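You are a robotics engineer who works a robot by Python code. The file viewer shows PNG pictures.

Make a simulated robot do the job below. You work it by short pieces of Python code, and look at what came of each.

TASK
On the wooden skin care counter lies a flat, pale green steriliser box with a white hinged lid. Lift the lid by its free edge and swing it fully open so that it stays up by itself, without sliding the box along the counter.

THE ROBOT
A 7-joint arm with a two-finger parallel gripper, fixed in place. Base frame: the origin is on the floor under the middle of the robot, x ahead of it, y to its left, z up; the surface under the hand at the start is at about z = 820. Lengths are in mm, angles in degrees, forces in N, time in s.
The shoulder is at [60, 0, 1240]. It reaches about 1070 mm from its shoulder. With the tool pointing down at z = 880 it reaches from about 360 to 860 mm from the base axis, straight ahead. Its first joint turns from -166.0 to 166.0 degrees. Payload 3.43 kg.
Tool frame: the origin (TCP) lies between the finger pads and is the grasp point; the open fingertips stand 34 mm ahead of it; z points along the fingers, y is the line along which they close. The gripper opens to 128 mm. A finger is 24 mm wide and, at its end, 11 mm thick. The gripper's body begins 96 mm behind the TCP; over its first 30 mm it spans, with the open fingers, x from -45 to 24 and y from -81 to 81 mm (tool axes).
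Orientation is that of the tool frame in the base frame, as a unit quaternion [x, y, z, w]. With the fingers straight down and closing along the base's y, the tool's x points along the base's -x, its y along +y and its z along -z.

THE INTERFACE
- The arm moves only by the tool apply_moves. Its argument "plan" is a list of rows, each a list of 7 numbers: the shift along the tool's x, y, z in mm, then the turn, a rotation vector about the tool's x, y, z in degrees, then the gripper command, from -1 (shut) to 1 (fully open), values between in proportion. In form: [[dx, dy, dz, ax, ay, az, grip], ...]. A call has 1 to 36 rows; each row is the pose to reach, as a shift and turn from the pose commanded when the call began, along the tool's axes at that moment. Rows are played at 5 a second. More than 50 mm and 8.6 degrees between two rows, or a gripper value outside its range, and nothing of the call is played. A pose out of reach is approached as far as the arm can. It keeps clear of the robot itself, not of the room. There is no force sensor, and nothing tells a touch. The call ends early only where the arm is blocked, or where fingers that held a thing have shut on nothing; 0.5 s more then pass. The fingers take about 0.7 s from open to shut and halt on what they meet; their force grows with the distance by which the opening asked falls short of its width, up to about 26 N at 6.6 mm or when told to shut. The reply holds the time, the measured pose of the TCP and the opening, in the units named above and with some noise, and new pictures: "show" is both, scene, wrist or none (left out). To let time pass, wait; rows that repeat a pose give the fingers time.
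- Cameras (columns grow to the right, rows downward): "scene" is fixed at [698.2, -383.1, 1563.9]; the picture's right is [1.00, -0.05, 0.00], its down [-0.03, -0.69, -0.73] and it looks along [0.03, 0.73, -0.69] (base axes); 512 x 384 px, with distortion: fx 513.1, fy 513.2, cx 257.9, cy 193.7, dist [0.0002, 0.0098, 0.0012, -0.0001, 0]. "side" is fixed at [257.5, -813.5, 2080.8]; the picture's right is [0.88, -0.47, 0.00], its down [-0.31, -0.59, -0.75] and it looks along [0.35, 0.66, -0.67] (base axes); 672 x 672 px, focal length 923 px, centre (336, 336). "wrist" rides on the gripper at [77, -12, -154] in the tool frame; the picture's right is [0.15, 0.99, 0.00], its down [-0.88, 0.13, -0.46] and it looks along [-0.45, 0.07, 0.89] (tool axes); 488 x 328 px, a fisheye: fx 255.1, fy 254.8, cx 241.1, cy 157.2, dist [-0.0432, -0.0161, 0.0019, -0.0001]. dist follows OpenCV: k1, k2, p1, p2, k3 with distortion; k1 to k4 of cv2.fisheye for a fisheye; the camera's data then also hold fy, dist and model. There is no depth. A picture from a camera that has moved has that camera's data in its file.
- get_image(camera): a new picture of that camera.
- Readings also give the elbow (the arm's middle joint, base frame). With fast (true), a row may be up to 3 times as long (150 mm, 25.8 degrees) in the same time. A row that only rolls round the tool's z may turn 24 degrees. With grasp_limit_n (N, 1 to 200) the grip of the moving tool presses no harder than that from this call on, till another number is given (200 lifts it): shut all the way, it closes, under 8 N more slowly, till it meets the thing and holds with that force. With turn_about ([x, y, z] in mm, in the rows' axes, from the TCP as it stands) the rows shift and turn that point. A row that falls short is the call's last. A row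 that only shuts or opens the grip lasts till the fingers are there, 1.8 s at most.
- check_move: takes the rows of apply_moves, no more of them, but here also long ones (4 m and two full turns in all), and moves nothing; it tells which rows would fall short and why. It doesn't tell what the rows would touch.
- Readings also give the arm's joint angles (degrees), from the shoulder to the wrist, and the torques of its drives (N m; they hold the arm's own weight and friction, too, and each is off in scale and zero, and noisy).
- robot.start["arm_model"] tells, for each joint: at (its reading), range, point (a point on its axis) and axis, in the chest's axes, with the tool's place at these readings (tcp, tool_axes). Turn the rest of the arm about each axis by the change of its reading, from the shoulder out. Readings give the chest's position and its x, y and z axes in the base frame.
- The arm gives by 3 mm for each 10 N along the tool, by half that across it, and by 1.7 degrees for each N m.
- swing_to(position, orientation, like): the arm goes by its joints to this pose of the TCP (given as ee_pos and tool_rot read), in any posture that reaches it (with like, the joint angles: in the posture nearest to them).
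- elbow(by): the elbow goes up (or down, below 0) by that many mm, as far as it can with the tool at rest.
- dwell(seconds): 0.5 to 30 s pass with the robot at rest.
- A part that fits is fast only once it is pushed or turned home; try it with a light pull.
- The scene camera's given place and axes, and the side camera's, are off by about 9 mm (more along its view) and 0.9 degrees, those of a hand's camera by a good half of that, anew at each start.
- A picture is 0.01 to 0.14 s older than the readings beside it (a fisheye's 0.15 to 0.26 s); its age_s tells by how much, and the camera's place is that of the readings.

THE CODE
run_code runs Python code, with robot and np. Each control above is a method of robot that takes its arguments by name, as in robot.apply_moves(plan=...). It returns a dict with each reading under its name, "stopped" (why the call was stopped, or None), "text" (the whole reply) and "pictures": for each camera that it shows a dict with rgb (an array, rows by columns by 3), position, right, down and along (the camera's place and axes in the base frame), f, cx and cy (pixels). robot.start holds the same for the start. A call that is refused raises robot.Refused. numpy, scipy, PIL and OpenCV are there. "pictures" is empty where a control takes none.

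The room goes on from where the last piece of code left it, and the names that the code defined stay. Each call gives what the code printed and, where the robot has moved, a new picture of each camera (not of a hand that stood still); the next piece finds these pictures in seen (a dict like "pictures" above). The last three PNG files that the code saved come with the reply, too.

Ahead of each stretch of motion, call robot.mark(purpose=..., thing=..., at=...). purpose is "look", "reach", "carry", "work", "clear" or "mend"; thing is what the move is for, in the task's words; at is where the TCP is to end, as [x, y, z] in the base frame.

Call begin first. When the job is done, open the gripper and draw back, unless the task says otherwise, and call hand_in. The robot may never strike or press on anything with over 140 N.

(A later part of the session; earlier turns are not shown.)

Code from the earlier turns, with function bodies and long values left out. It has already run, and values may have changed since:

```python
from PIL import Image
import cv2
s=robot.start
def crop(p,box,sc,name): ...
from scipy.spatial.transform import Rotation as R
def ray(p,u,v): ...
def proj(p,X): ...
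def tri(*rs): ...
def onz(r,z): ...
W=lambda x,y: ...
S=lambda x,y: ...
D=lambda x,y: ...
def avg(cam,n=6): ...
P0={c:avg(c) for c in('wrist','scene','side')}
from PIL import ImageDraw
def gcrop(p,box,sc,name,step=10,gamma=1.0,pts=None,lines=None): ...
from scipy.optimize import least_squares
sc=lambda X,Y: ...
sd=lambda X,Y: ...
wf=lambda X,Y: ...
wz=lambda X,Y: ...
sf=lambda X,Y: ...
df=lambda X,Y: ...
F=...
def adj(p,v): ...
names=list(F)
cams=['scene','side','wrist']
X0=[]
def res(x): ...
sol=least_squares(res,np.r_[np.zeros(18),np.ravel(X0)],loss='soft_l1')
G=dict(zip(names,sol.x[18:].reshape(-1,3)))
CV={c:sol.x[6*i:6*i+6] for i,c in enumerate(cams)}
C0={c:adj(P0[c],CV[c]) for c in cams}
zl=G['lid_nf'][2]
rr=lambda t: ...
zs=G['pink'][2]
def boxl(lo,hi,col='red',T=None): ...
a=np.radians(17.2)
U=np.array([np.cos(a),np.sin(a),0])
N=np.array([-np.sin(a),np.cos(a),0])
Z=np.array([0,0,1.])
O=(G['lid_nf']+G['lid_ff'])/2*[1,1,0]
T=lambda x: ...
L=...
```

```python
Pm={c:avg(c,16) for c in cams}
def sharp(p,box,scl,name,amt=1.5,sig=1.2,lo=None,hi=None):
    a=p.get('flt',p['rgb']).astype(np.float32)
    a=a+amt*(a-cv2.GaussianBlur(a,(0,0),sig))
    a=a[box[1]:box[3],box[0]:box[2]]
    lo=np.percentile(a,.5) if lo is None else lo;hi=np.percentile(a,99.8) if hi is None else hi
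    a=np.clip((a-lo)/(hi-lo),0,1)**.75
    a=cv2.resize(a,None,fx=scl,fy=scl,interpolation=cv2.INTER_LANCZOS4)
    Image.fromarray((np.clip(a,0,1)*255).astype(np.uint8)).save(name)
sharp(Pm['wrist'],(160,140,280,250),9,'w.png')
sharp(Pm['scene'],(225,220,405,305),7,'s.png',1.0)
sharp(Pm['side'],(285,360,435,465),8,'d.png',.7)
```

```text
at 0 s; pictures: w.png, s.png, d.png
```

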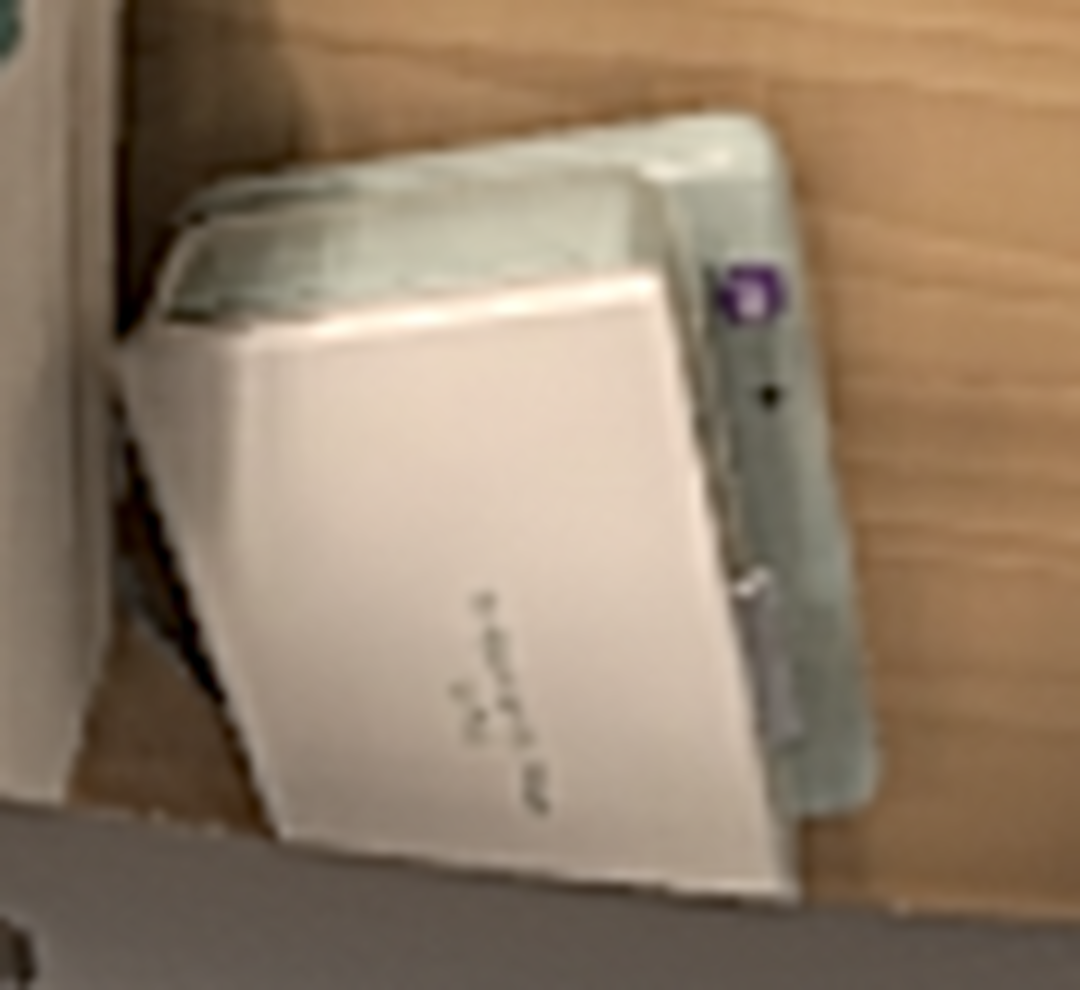

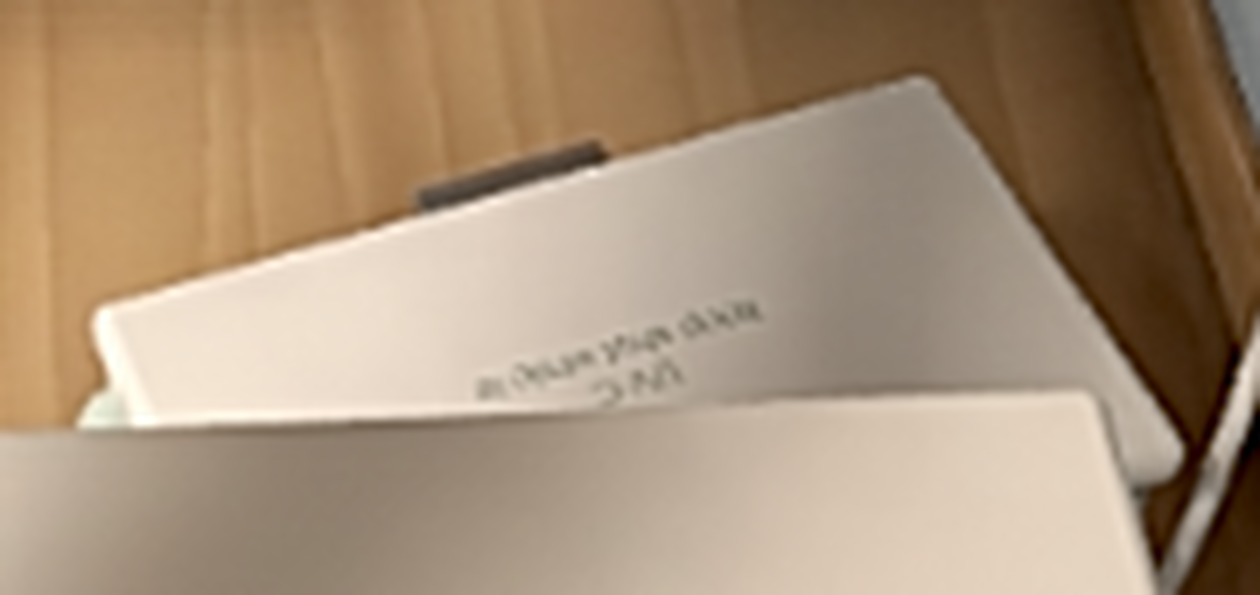

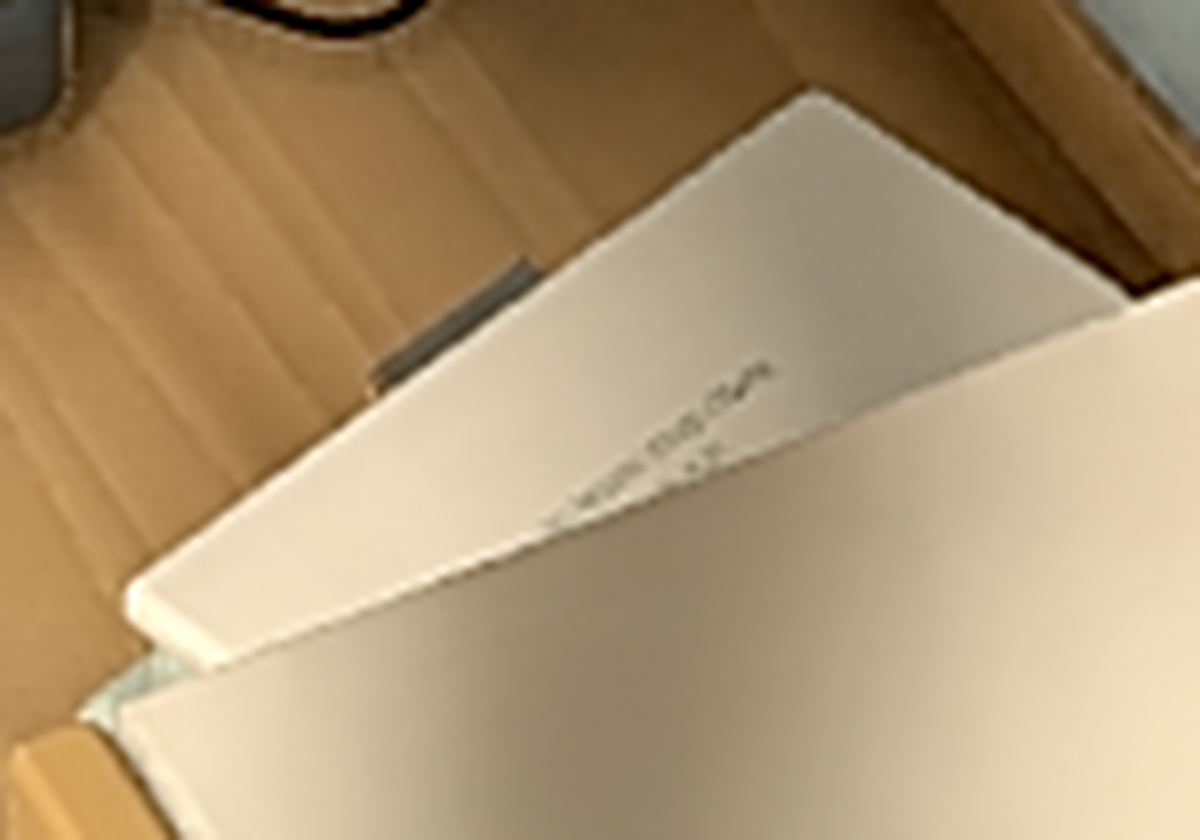

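```python
def ori(al,ph):
    al,ph=np.radians([al,ph]);r=N*np.cos(ph)+Z*np.sin(ph);t=-N*np.sin(ph)+Z*np.cos(ph)
    z=U*np.sin(al)-r*np.cos(al);y=-t;x=np.cross(y,z)
    return R.from_matrix(np.array([x,y,z]).T)
def tcp_for(corner,Rm,gap):   # corner: deepest tip corner of the lower pad
    return np.array(corner)-Rm.apply([12,gap/2,34])
cmd=[np.array(s['ee_pos'],float),R.from_quat(s['tool_rot'])]
gv=lambda gap:float(np.clip(gap/64-1,-1,1))
def rows(path):
    return [list(map(float,np.r_[cmd[1].inv().apply(p-cmd[0]),np.degrees((cmd[1].inv()*r).as_rotvec()),gv(g)])) for p,r,g in path]
def go(path,**k):
    r=robot.apply_moves(plan=rows(path),**k)
    cmd[0],cmd[1]=np.array(path[-1][0]),path[-1][1]
    print(r['text']);print('err',(np.array(r['ee_pos'])-cmd[0]).round(1),np.degrees((R.from_quat(r['tool_rot'])*cmd[1].inv()).as_rotvec()).round(2))
    return r
def line(p1,r1,g0,g1,n,p0=None,r0=None):
    p0=cmd[0] if p0 is None else p0;r0=cmd[1] if r0 is None else r0
    rv=(r0.inv()*r1).as_rotvec();out=[]
    for i in range(1,n+1):
        t=i/n;e=t*t*(3-2*t)
        out.append((p0+(p1-p0)*e,r0*R.from_rotvec(rv*e),g0+(g1-g0)*min(1,t*1.5)))
    return out
R1=ori(45,28);print(R1.as_matrix().round(2),np.degrees((cmd[1].inv()*R1).magnitude()))
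pin=tcp_for(T([5,4,886]),R1,26);pre=pin-R1.apply([0,0,70]);print(pin,pre)
path=line(pre,R1,128,26,16)
H=np.array([-120,898.])
arc=[]
for th in np.linspace(0,100,11):
    ph=28+(85-28)*th/100;Rm=ori(45,ph);c,sn=np.cos(np.radians(th)),np.sin(np.radians(th))
    arc.append((tcp_for(T([5,H[0]+120*c+3*sn,H[1]+120*sn-3*c]),Rm,20),Rm,20))
print(robot.check_move(plan=rows(path+[(pin,R1,26)]+arc))['text'])
for p,r,g in [path[-1]]+arc[::2]:print(p.round(),'wrist',(p-r.apply([0,0,251])).round(),'cam',(p+r.apply([77,-12,-154])).round())
```

```text
[[-0.49 -0.14  0.86]
 [-0.81  0.45 -0.39]
 [-0.33 -0.88 -0.33]] 82.27716004730954
[780.52828881 214.61422586 912.74877889] [720.32089342 241.72660028 935.98643568]
every row is in reach
[720. 242. 936.] wrist [ 504.  339. 1019.] cam [552. 234. 972.]
[781. 212. 919.] wrist [ 565.  309. 1002.] cam [613. 204. 955.]
[785. 201. 965.] wrist [ 575.  280. 1077.] cam [ 618.  186. 1008.]
[ 792.  176. 1004.] wrist [ 590.  231. 1142.] cam [ 629.  152. 1054.]
[ 804.  140. 1034.] wrist [ 609.  167. 1191.] cam [ 643.  106. 1088.]
[ 817.   97. 1050.] wrist [ 633.   92. 1220.] cam [ 660.   52. 1105.]
[ 831.   51. 1050.] wrist [ 657.   13. 1227.] cam [ 677.   -5. 1105.]
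at 0 s; pictures: scene, wrist, side
```

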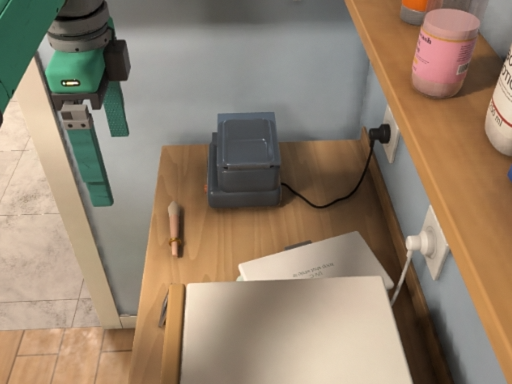

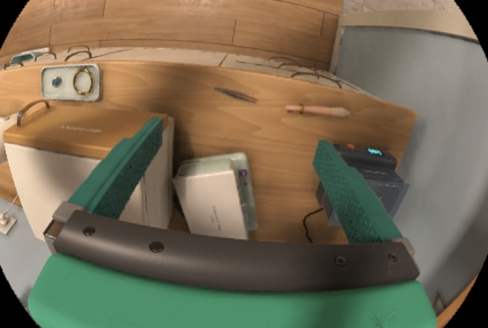

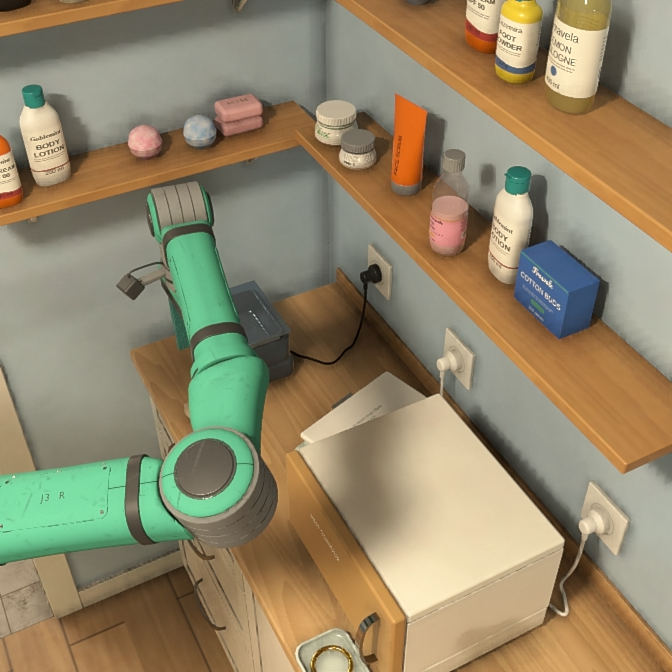

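```python
robot.mark(purpose='reach',thing="free edge of the steriliser box's lid",at=pin.round(1).tolist())
r=go(path)
rd=[r]
P1={c:avg(c,8) for c in cams}
sharp(P1['wrist'],(100,40,340,240),5,'w.png',1.0)
```

```text
time: 3.6
ee_pos: [721.3, 242.0, 935.3]
tool_rot: [-0.315, 0.752, -0.424, 0.396]
finger_gap: 25.6
joint angles: [-2.1, 97.5, -130.8, 97.6, -142.4, 98.0, -110.7]
joint torques: [1.36, 32.4, 9.62, -3.56, -1.02, 1.11, 0.34]
elbow: [492.9, 45.6, 1268.1]
joints allow a turn about the tool's z of: [300.0, -70.0]
chest position: [59.5, 0.3, 1240.4]
chest axes: [[1.0, -0.0003, 0.0], [0.0003, 1.0, -0.0001], [0.0, 0.0001, 1.0]]
err [ 1.   0.3 -0.7] [-0.35 -0.12  0.11]
at 4 s; pictures: scene, wrist, side, w.png
```

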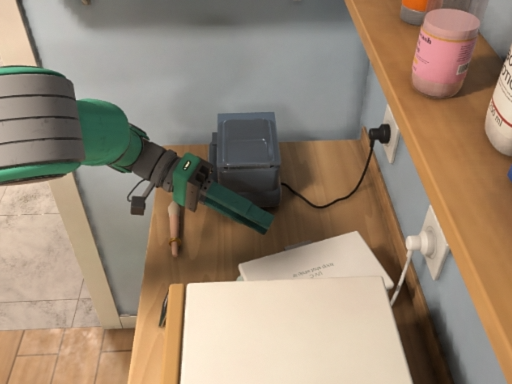

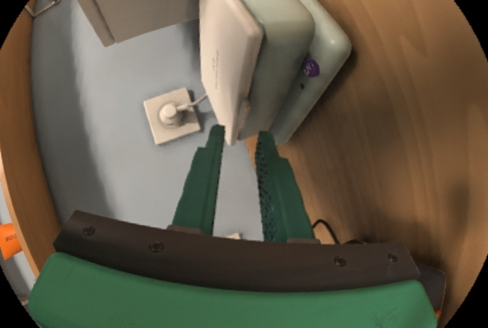

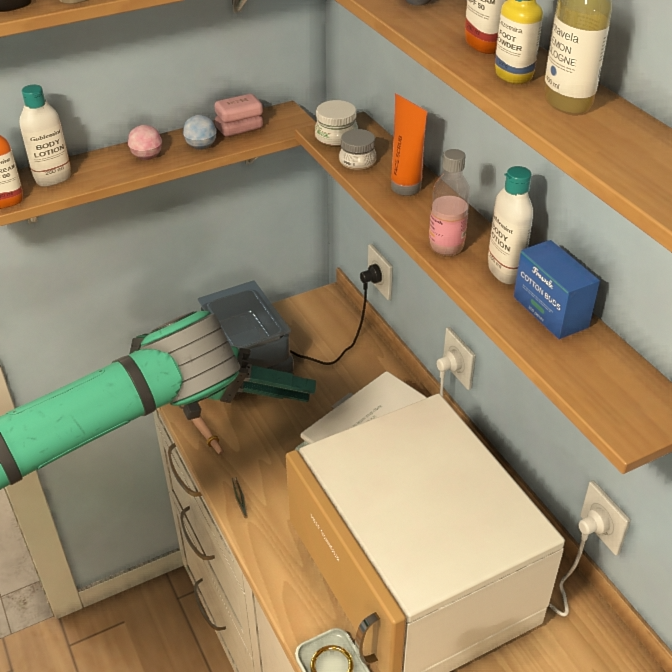

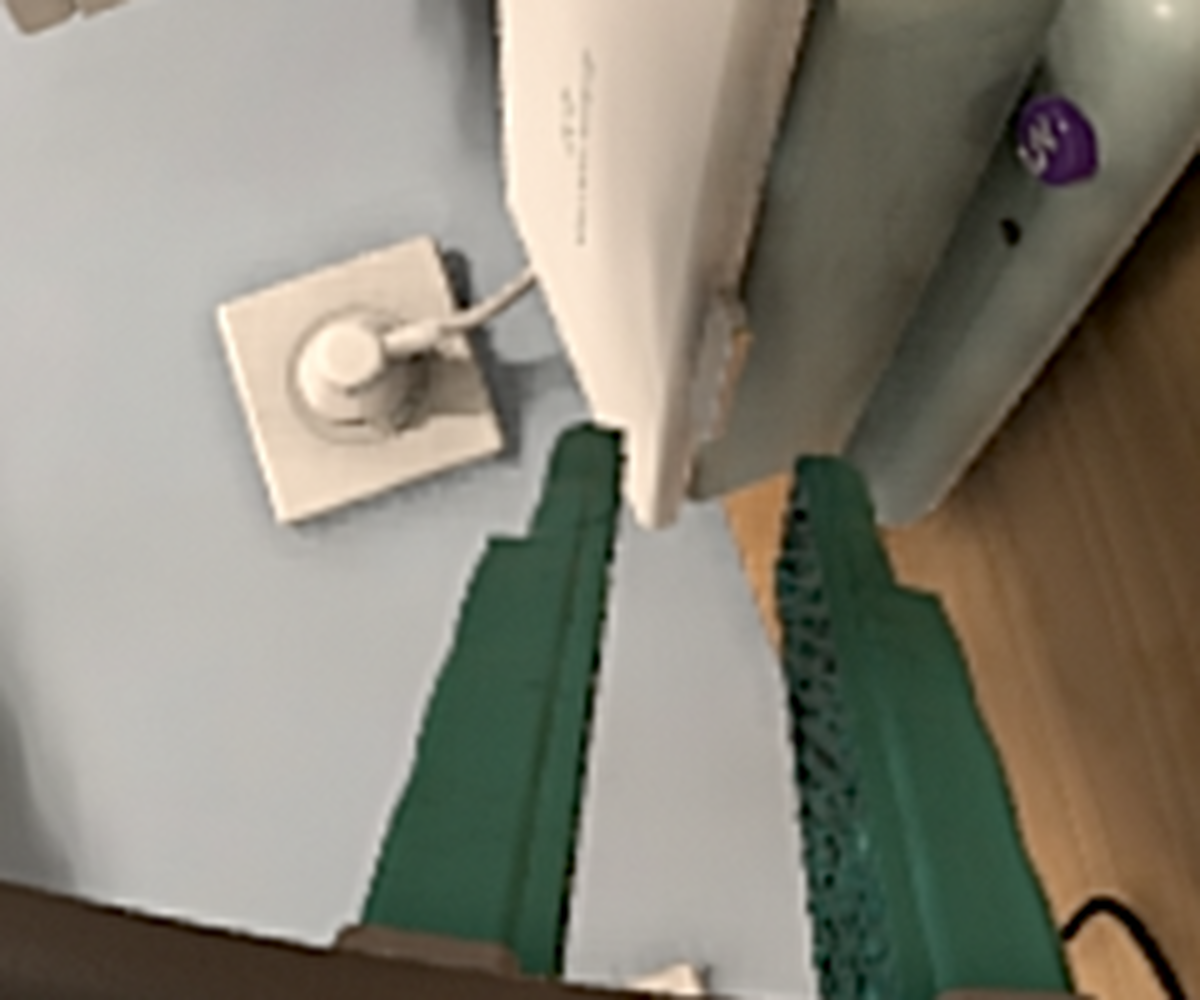

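```python
P1={c:avg(c,16) for c in cams}
gcrop(P1['wrist'],(185,0,365,160),6.5,'w.png',10,.8)
gcrop(P1['wrist'],(205,80,285,160),14,'w2.png',5,.8)
gcrop(P1['scene'],(190,170,400,300),6,'s.png',10,1.2)
```

```text
at 4 s; pictures: w.png, w2.png, s.png
```

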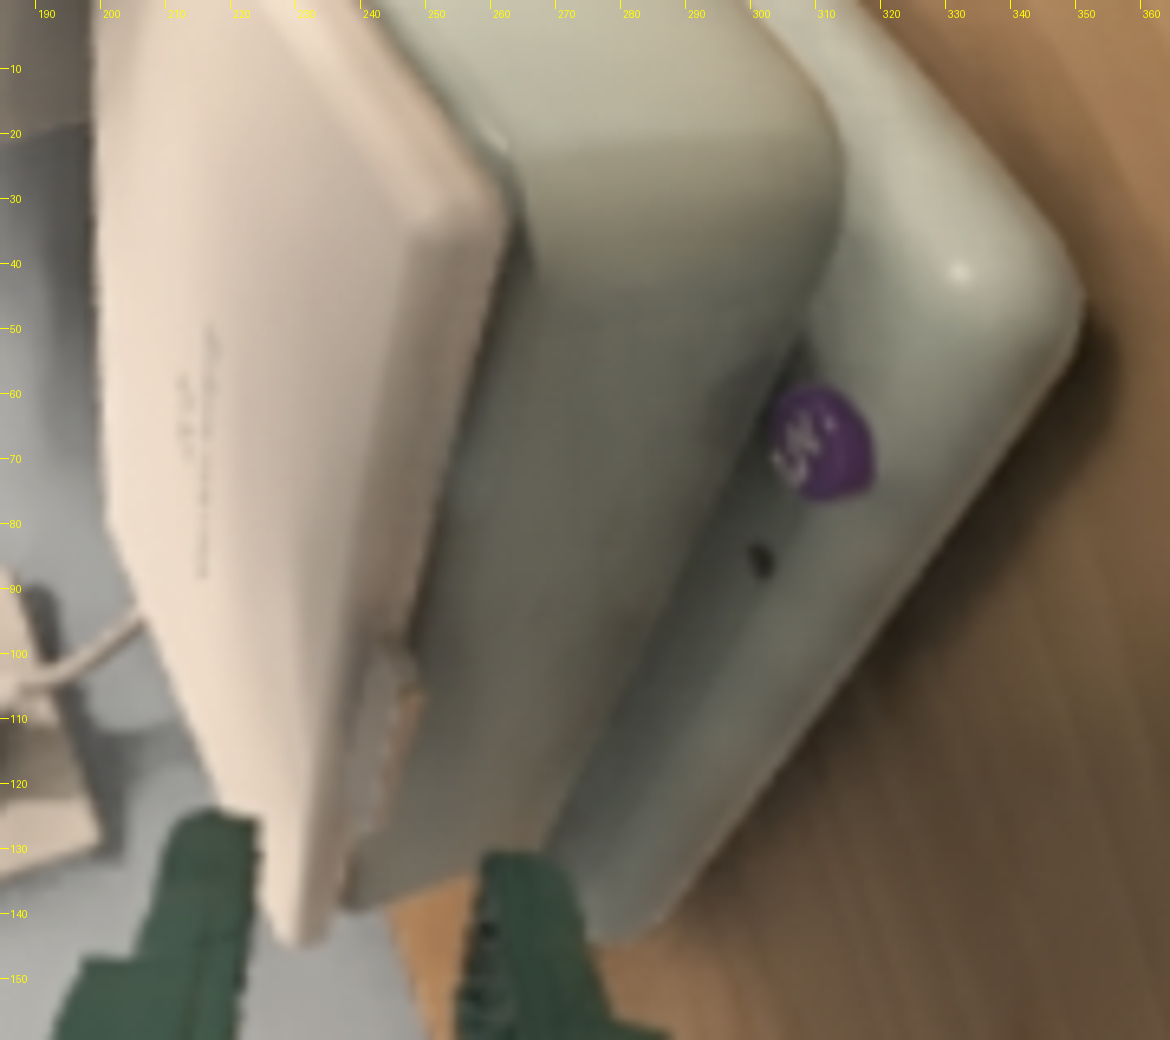

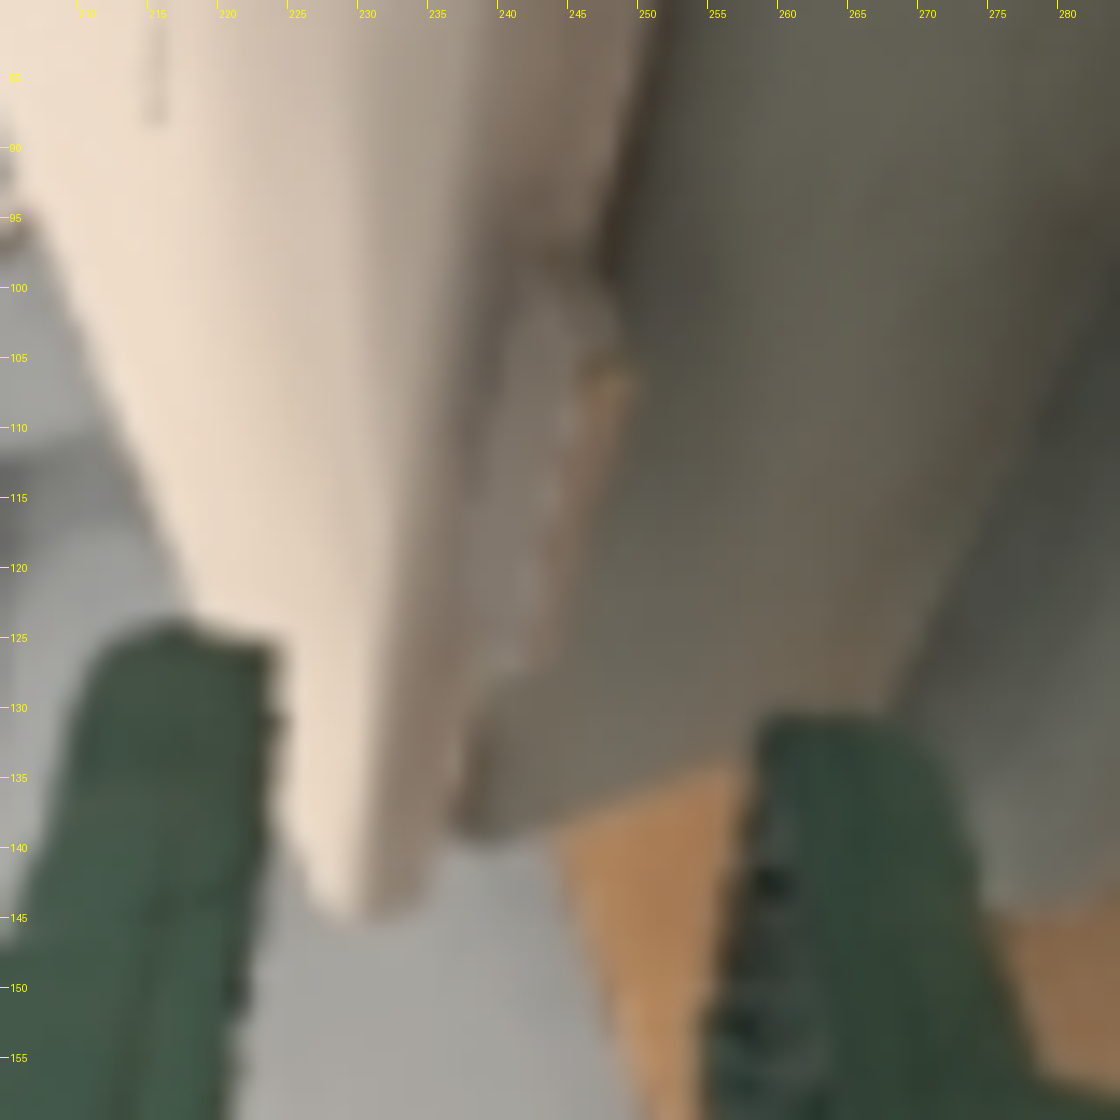

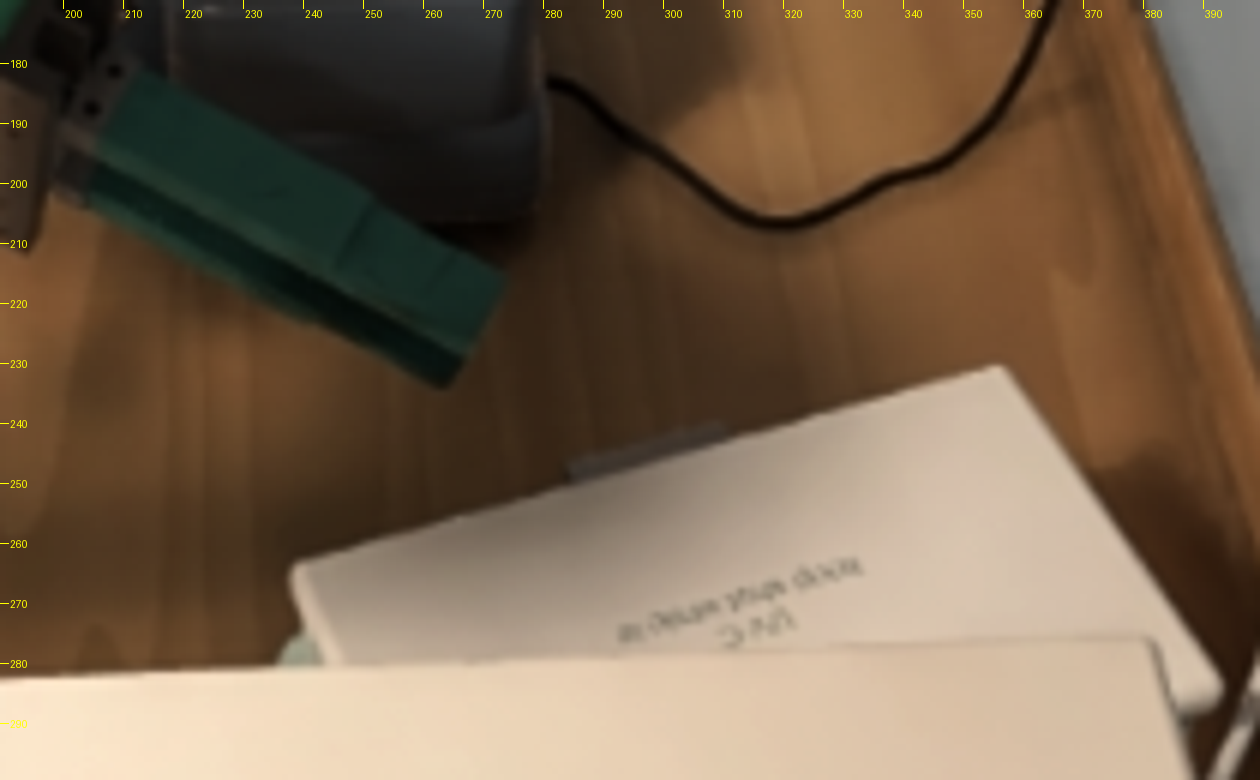

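```python
def adjw(p,v):   # correction in the camera's own axes
    M=np.array([p['right'],p['down'],p['along']]).T
    return adj(p,np.r_[M@v[:3],M@v[3:]])
# camera in the tool frame, from the start readings
R0=R.from_quat(s['tool_rot']);pw=s['pictures']['wrist']
Mc=R0.inv()*R.from_matrix(np.array([pw['right'],pw['down'],pw['along']]).T);tc=R0.inv().apply(pw['position']-np.array(s['ee_pos']))
def toolof(p):
    Rt=R.from_matrix(np.array([p['right'],p['down'],p['along']]).T)*Mc.inv()
    return p['position']-Rt.apply(tc),Rt
t0,Rt0=toolof(Pm['wrist']);t1,Rt1=toolof(P1['wrist']);print(t0,t1,np.degrees((Rt1*R1.inv()).as_rotvec()))
w1=lambda u,v:('w1',u,v)
w5=lambda X,Y:('w1',100+X/5-.5,40+Y/5-.5)
F2={k:(list(o),pr) for k,(o,pr) in F.items()}
for k,q in(('f1',[12,-73,34]),('f2',[-12,-73,34]),('f3',[12,64,34]),('f4',[-12,64,34])):F2[k]=(F2[k][0],list(t0+Rt0.apply(q)))
F2['lid_nf'][0].append(w1(250,36));F2['lid_ff'][0].append(w1(228,146))
F2['lid_fb']=([('scene',393,283.5),w1(201,80.5)],None)
F2['tab_n'][0].append(w1(245.8,106.5));F2['tab_f'][0].append(w1(241,128.3))
F2['led']=([wz(768,396),w1(301.7,85.7)],None);F2['btn']=([wz(752,300),w1(308,68)],None)
F2['wplug'][0].append(w5(349,353))
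F2['s_tf']=([sd(1111,325),sf(1075,512),w5(282,523)],None)
F2['s_tn']=([sd(1200,414),sf(1120,622),w5(220,310)],None)
F2['s_bn']=([sd(1184,527),sf(1087,700),w5(433,236)],None)
F2['g1']=([w1(224.3,125.2)],list(t1+Rt1.apply([12,-12.8,34])))
F2['g2']=([w1(258.7,130.6)],list(t1+Rt1.apply([12,12.8,34])))
F2['g3']=([w1(254.5,152.5)],list(t1+Rt1.apply([-12,12.8,34])))
F2['g4']=([('scene',263.3,234.3)],list(t1+Rt1.apply([12,22,34])))
F2['g5']=([('scene',274,215.5)],list(t1+Rt1.apply([-12,-22,34])))
names=list(F2)
def camset(x):
    return {'scene':adj(P0['scene'],x[:6]),'side':adj(P0['side'],x[6:12]),'wrist':adj(adjw(Pm['wrist'],x[12:18]),x[18:24]),'w1':adjw(P1['wrist'],x[12:18])}
Cn=camset(np.zeros(24))
X0=[tri(*[ray(Cn[c],u,v) for c,u,v in o])[0] if len(o)>1 else np.array(pr,float) for o,pr in F2.values()]
def res2(x):
    C=camset(x);X=x[24:].reshape(-1,3);r=[]
    for i,k in enumerate((1,1,.55,.3)):r+=list(x[6*i:6*i+3]/(6*k))+list(x[6*i+3:6*i+6]/(.55*k))
    for k,Xi in zip(names,X):
        o,pr=F2[k]
        for c,u,v in o:r+=list((proj(C[c],Xi)[0]-[u,v])/.7)
        if pr:r+=[(Xi[j]-pr[j])/(.6 if k in('g1','g2','g3') else 2.) for j in range(3) if pr[j] is not None]
    G=dict(zip(names,X))
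    for a,b in(('lid_nf','lid_ff'),('lid_fb','lid_ff'),('s_tf','s_tn'),('tab_n','tab_f'),('cab_n','cab_f'),('cab_n','cab_nr'),('app_fr','app_nr'),('app_fr','app_fl')):r.append(G[a][2]-G[b][2])
    return np.array(r)
sol2=least_squares(res2,np.r_[np.zeros(24),np.ravel(X0)],loss='soft_l1')
print(sol2.cost,sol2.x[:24].reshape(4,6).round(2))
G=dict(zip(names,sol2.x[24:].reshape(-1,3)));C1=camset(sol2.x);XV=sol2.x[:24]
B=lambda X:((X-O)@np.array([U,N,Z]).T).round(1)
for k in names:print(k,G[k].round(1),B(G[k]),[ (proj(C1[c],G[k])[0]-[u,v]).round(1).tolist() for c,u,v in F2[k][0]])
```

```text
[ 534.9  151.7 1163. ] [719.16178021 242.37211649 934.12414812] [-0.12871754 -0.19567887  0.12708075]
35.97171978565531 [[ 3.760e+00  1.173e+01 -9.000e-01  1.700e-01 -1.700e-01  1.800e-01]
 [ 1.870e+00 -7.000e-02  2.030e+00  1.000e-02  1.800e-01  6.000e-01]
 [-1.300e+00 -3.070e+00 -3.090e+00 -1.900e-01  4.600e-01  2.400e-01]
 [-2.000e-01  3.400e-01  2.000e-02  4.000e-02 -2.300e-01  2.000e-02]]
cnt_fl [519.1 597.4 819.3] [-147.1  469.6  819.3] [[-0.6, 0.0], [-0.1, -0.3], [-0.5, 0.5]]
cnt_bl [992.8 600.4 820.2] [306.3 332.4 820.2] [[0.1, 0.3], [-0.2, -0.2]]
upst [991.9 599.4 858.5] [305.1 331.7 858.5] [[0.1, -0.3], [-0.1, 0.3]]
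bplug [956.3 421.4 970.6] [218.5 172.2 970.6] [[-0.1, 0.2], [0.0, -0.2]]
wplug [956.4 142.4 969.5] [136.1 -94.4 969.5] [[0.7, 0.1], [-0.8, 0.7], [-0.2, 0.3]]
app_fr [778.  544.  942.1] [ 84.4 342.  942.1] [[-0.1, 0.1], [0.1, -0.2]]
app_nr [778.  372.6 941.9] [ 33.7 178.3 941.9] [[-0.4, -1.3], [0.7, 0.4]]
app_fl [658.  542.9 942.3] [-30.5 376.5 942.3] [[0.4, 0.2], [0.2, -0.3]]
br_end [577.5 251.7 828.7] [-193.5  122.1  828.7] [[0.5, 0.3], [0.3, -0.4]]
br_tip [563.  394.6 831.7] [-165.1  262.9  831.7] [[-0.2, -0.0], [-0.0, 0.2]]
tweez [561.9 105.8 820.7] [-251.6  -12.6  820.7] [[-0.2, -0.3], [-0.3, 0.2]]
lid_nf [696.1 164.2 904.6] [-106.1    3.4  904.6] [[0.3, -0.6], [-0.1, -0.3], [0.2, -0.0], [-0.1, -0.4]]
lid_ff [903.  229.1 905.6] [110.8   4.2 905.6] [[-0.1, 0.3], [0.1, -0.2], [0.3, -0.0]]
tab_n [773.4 200.2 901. ] [-21.6  15.  901. ] [[-0.2, 0.6], [0.0, 0.7], [0.6, 1.1], [0.0, 0.1]]
tab_f [820.3 215.2 900.5] [ 27.6  15.4 900.5] [[-0.1, -0.1], [-0.0, -0.2], [0.2, 0.1], [-0.2, -0.2]]
cab_n [ 631.    30.2 1033. ] [-208.  -105.4 1033. ] [[0.3, -0.1], [-0.2, 0.3]]
cab_f [ 880.6   32.  1033.1] [  31.  -177.4 1033.1] [[0.2, 0.1], [-0.3, -0.0]]
cab_nr [ 632.8 -288.5 1032.8] [-300.5 -410.3 1032.8] [[0.3, -0.4], [-0.4, -0.9]]
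ring [ 568.2 -195.9  828.4] [-334.8 -302.8  828.4] [[-0.4, 0.3], [0.1, 1.5]]
f1 [ 524.2   78.8 1128.5] [-295.6  -27.3 1128.5] [[-0.2, -0.0]]
f2 [ 546.4   78.8 1129. ] [-274.4  -33.9 1129. ] [[0.1, 0.0]]
f3 [ 523.5  216.9 1130.1] [-255.4  104.8 1130.1] [[0.2, -0.5], [0.2, 0.3], [-0.1, -0.3]]
f4 [ 546.8  217.4 1129.8] [-233.    98.4 1129.8] [[-0.2, 0.3], [-0.0, 0.1]]
pink [ 903.3   78.6 1292.1] [  66.5 -139.6 1292.1] [[-0.5, 0.4], [0.7, -1.8]]
tube [ 922.9  234.4 1291.3] [ 131.3    3.4 1291.3] [[0.3, -0.2], [-0.4, 0.4]]
lid_fb [939.4 114.1 905.9] [ 111.5 -116.4  905.9] [[0.2, -0.5], [0.4, -0.6]]
led [758.4 197.5 845.8] [-36.8  16.8 845.8] [[-0.1, -0.1], [-0.0, 0.0]]
btn [728.5 188.6 850.9] [-68.   17.2 850.9] [[-0.2, -0.1], [-0.0, 0.1]]
s_tf [ 993.5  183.4 1009.4] [ 183.7  -66.2 1009.4] [[-0.1, -0.6], [-0.0, 0.2], [0.3, -0.3]]
s_tn [ 995.7  101.2 1009.2] [ 161.5 -145.4 1009.2] [[0.1, 0.3], [0.1, -3.5], [0.0, -0.6]]
s_bn [995.7 101.6 927.6] [ 161.6 -144.9  927.6] [[0.3, -0.2], [-0.4, 0.2], [-0.0, 0.2]]
g1 [744.4 213.5 930.9] [-45.4  36.3 930.9] [[0.8, 0.1]]
g2 [740.8 225.7 907.5] [-45.2  49.  907.5] [[-0.4, -0.3]]
g3 [752.5 244.  914.4] [-28.7  63.  914.4] [[-0.5, 2.7]]
g4 [739.9 230.4 900.5] [-44.7  53.7 900.5] [[-0.1, 0.3]]
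g5 [757.5 229.9 947.2] [-28.1  48.  947.2] [[-0.0, 0.2]]
at 4 s; pictures: none, as the robot has not moved
```

```python
O=O+2.7*U+4*N
def onn(r,n):
    o,d=r;return o+d*((n-(o-O)@N)/(d@N))
def onu(r,u):
    o,d=r;return o+d*((u-(o-O)@U)/(d@U))
w=C1['w1']
print('tab bottom',B(onn(ray(w,249.8,106),11.2)),B(onn(ray(w,244,127),11.2)))
print('tab root',B(onz(ray(w,242,99),900.7)))
print('lid bottom',[B(onn(ray(w,*q),0)) for q in[(262,40),(255.3,63),(250.3,82),(237,134)]])
print('tub foot',[B(onz(ray(w,*q),845)) for q in[(307,52),(293,79),(280,105),(268.5,129)]])
print('base front',[B(onz(ray(w,*q),824)) for q in[(348,57),(320,97),(290,138)]])
L=boxl([-108.5,-120.5,896],[108.5,0,905.3],'blue',T)+boxl([-24.5,0,897],[24.5,11.2,900.7],'cyan',T)+boxl([-112,-122,822],[112,28,845],'red',T)+boxl([631,-288,825],[880,31,1033],'yellow')
gcrop(w,(165,0,365,160),6,'w.png',10,.8,lines=L)
gcrop(C1['wrist'],(160,140,280,250),9,'w0.png',10,.7,lines=L)
gcrop(C1['scene'],(350,250,410,310),14,'s.png',10,.7,lines=L)
```

```text
tab bottom [-23.6  11.2 897. ] [ 25.3  11.2 896.6]
tab root [-22.5   1.2 900.7]
lid bottom [array([-102.2,    0. ,  894.6]), array([-75.1,  -0. , 895.2]), array([-47.7,  -0. , 895.4]), array([ 71.9,  -0. , 895.8])]
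tub foot [array([-74.6,  -1. , 845. ]), array([-30.3,  -1.5, 845. ]), array([ 25. ,  -1.4, 845. ]), array([ 9.44e+01, -2.00e-01,  8.45e+02])]
base front [array([-93.2,  23.1, 824. ]), array([-26. ,  23.7, 824. ]), array([ 87. ,  24.7, 824. ])]
at 4 s; pictures: w.png, w0.png, s.png
```

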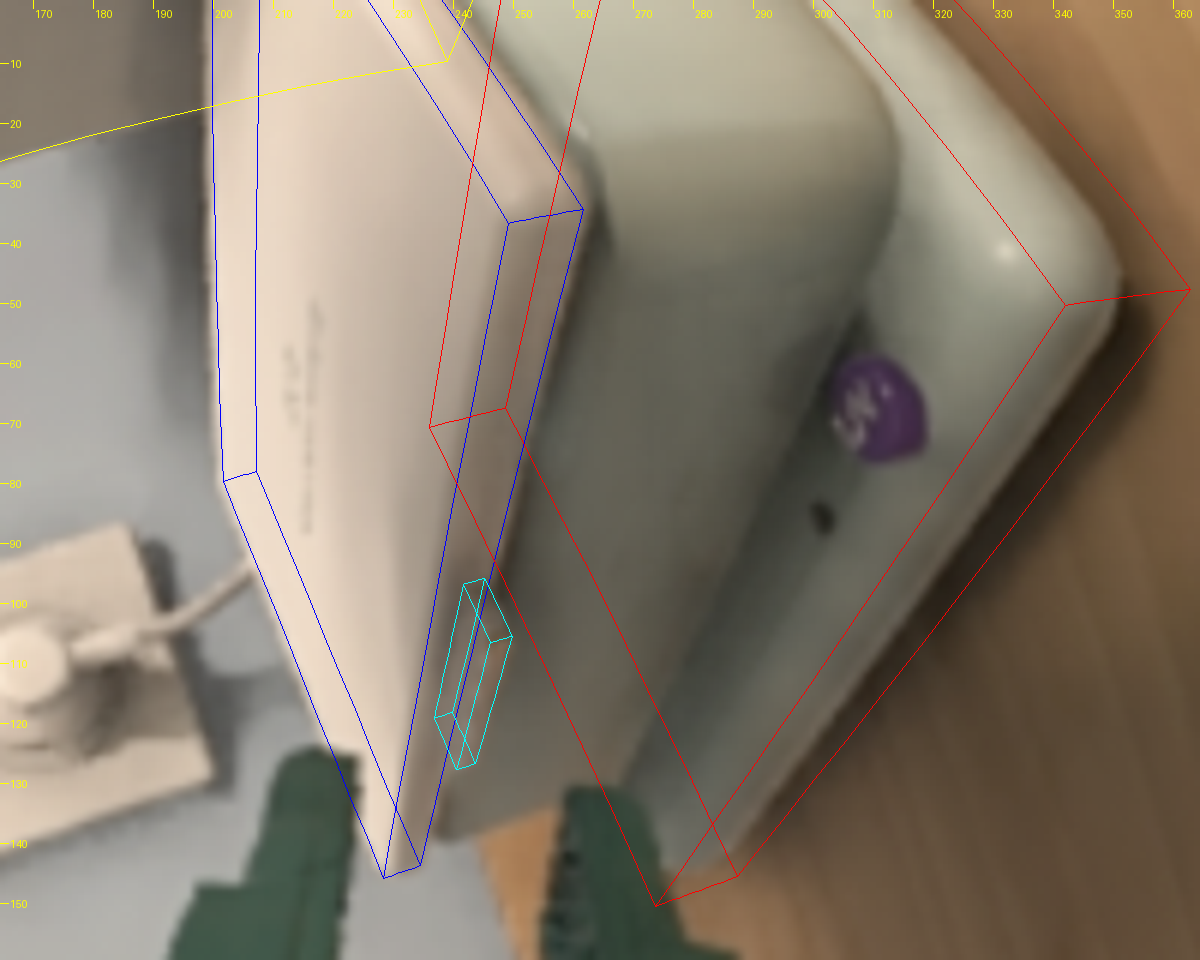

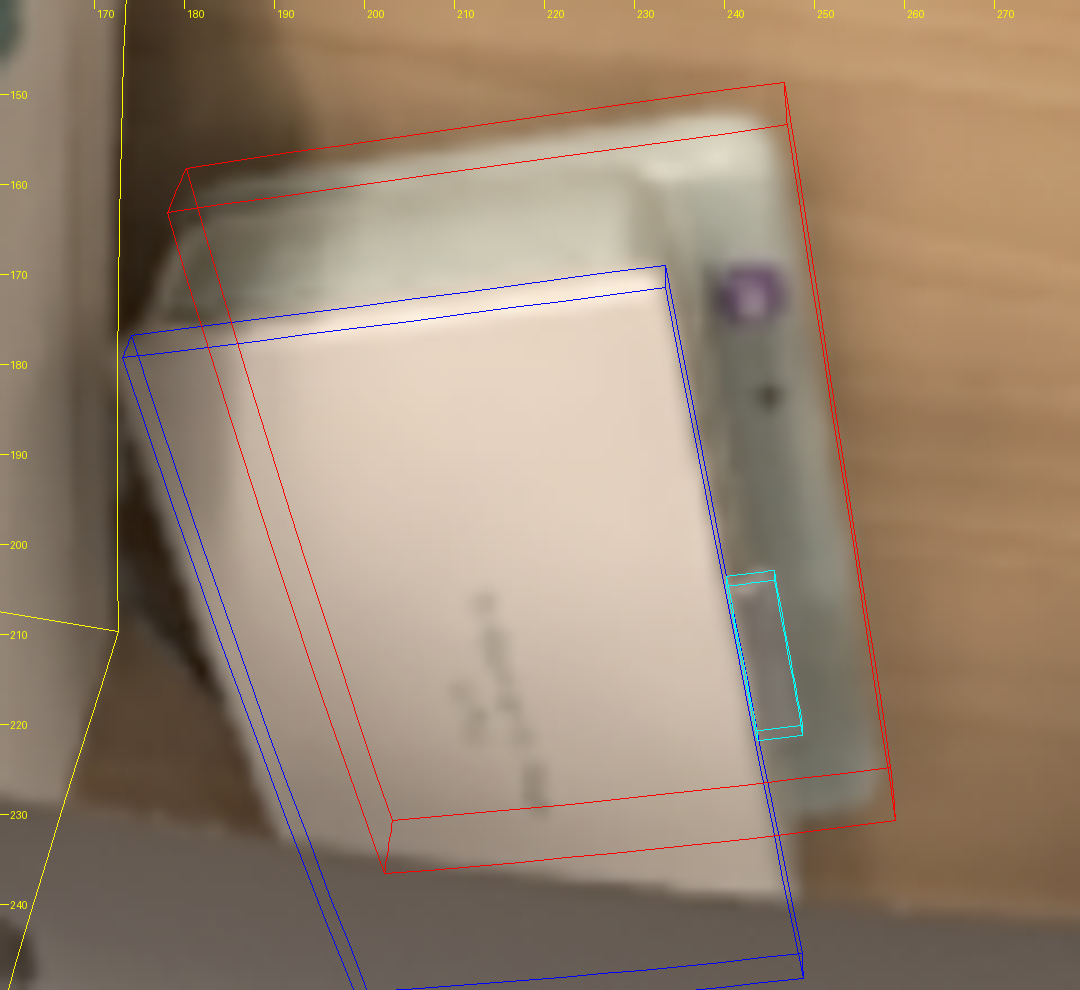

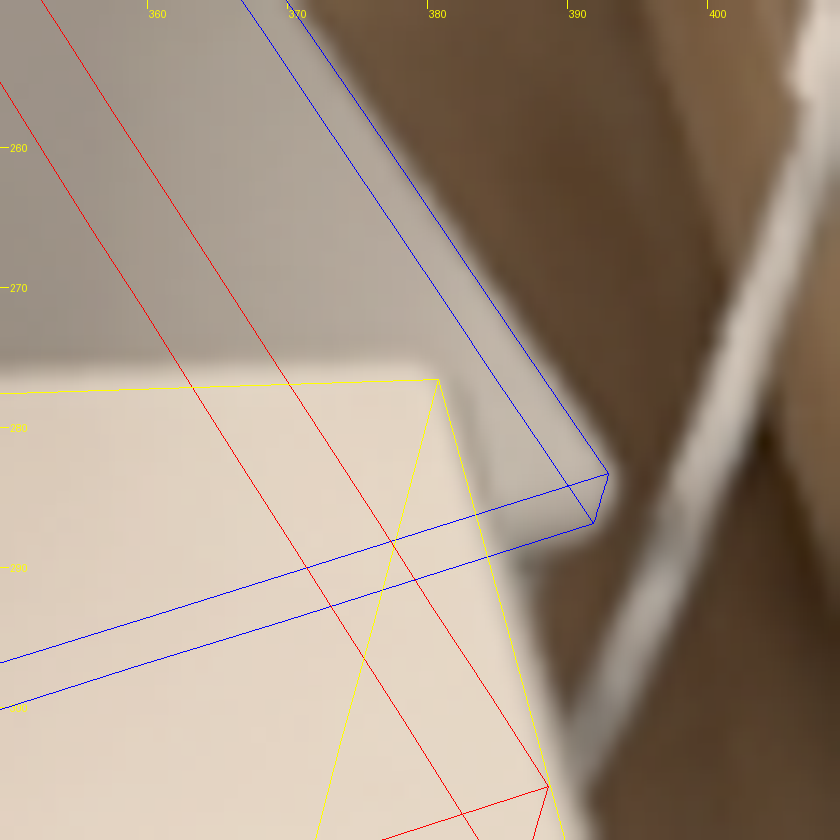

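```python
pin=tcp_for(T([4,3,888]),R1,26);print(pin,R1.inv().apply(pin-cmd[0]))
robot.mark(purpose='reach',thing="free edge of the steriliser box's lid",at=pin.round(1).tolist())
r=go(line(pin,R1,26,26,7));rd.append(r)
def snap(n=8):
    Q={c:avg(c,n) for c in cams}
    t,Rt=toolof(Q['wrist'])
    return {'scene':adj(Q['scene'],XV[:6]),'side':adj(Q['side'],XV[6:12]),'wrist':adjw(Q['wrist'],XV[12:18]),'t':t,'R':Rt,'cmd':(cmd[0].copy(),cmd[1])}
def lidT(th,H):
    c,sn=np.cos(np.radians(th)),np.sin(np.radians(th))
    return lambda x:T([x[0],H[0]+(x[1]-H[0])*c-(x[2]-H[1])*sn,H[1]+(x[1]-H[0])*sn+(x[2]-H[1])*c])
def model(th,H):
    f=lidT(th,H)
    return boxl([-108.5,-121.5,895.3],[108.5,0,905.3],'blue',f)+boxl([-24.5,0,897],[24.5,11.2,900.7],'cyan',f)
H=np.array([-119,897.])
C2=snap();print(C2['t']-cmd[0])
gcrop(C2['wrist'],(180,60,330,200),7.5,'w.png',10,.7,lines=model(0,H),pts=[G['led'],G['btn']])
gcrop(C2['scene'],(230,190,400,300),7,'s.png',10,.8,lines=model(0,H))
```

```text
[781.26513787 217.98276463 914.74877889] [-3.73902927 -0.3574805  68.66513379]
time: 5.5
ee_pos: [783.1, 217.9, 915.5]
tool_rot: [-0.313, 0.753, -0.423, 0.396]
finger_gap: 25.6
joint angles: [-0.5, 95.5, -132.9, 88.7, -145.3, 89.7, -114.1]
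joint torques: [0.24, 33.65, 9.11, -3.95, -1.09, 0.9, 0.32]
elbow: [496.9, 35.7, 1252.9]
joints allow a turn about the tool's z of: [300.0, -60.0]
chest position: [59.8, 0.2, 1240.4]
chest axes: [[1.0, 0.0001, 0.0], [-0.0001, 1.0, 0.0], [0.0, 0.0, 1.0]]
err [ 1.8 -0.1  0.8] [-0.13 -0.14 -0.05]
[-0.2154971  -1.06478154  0.57813132]
at 5 s; pictures: scene, wrist, side, w.png, s.png
```

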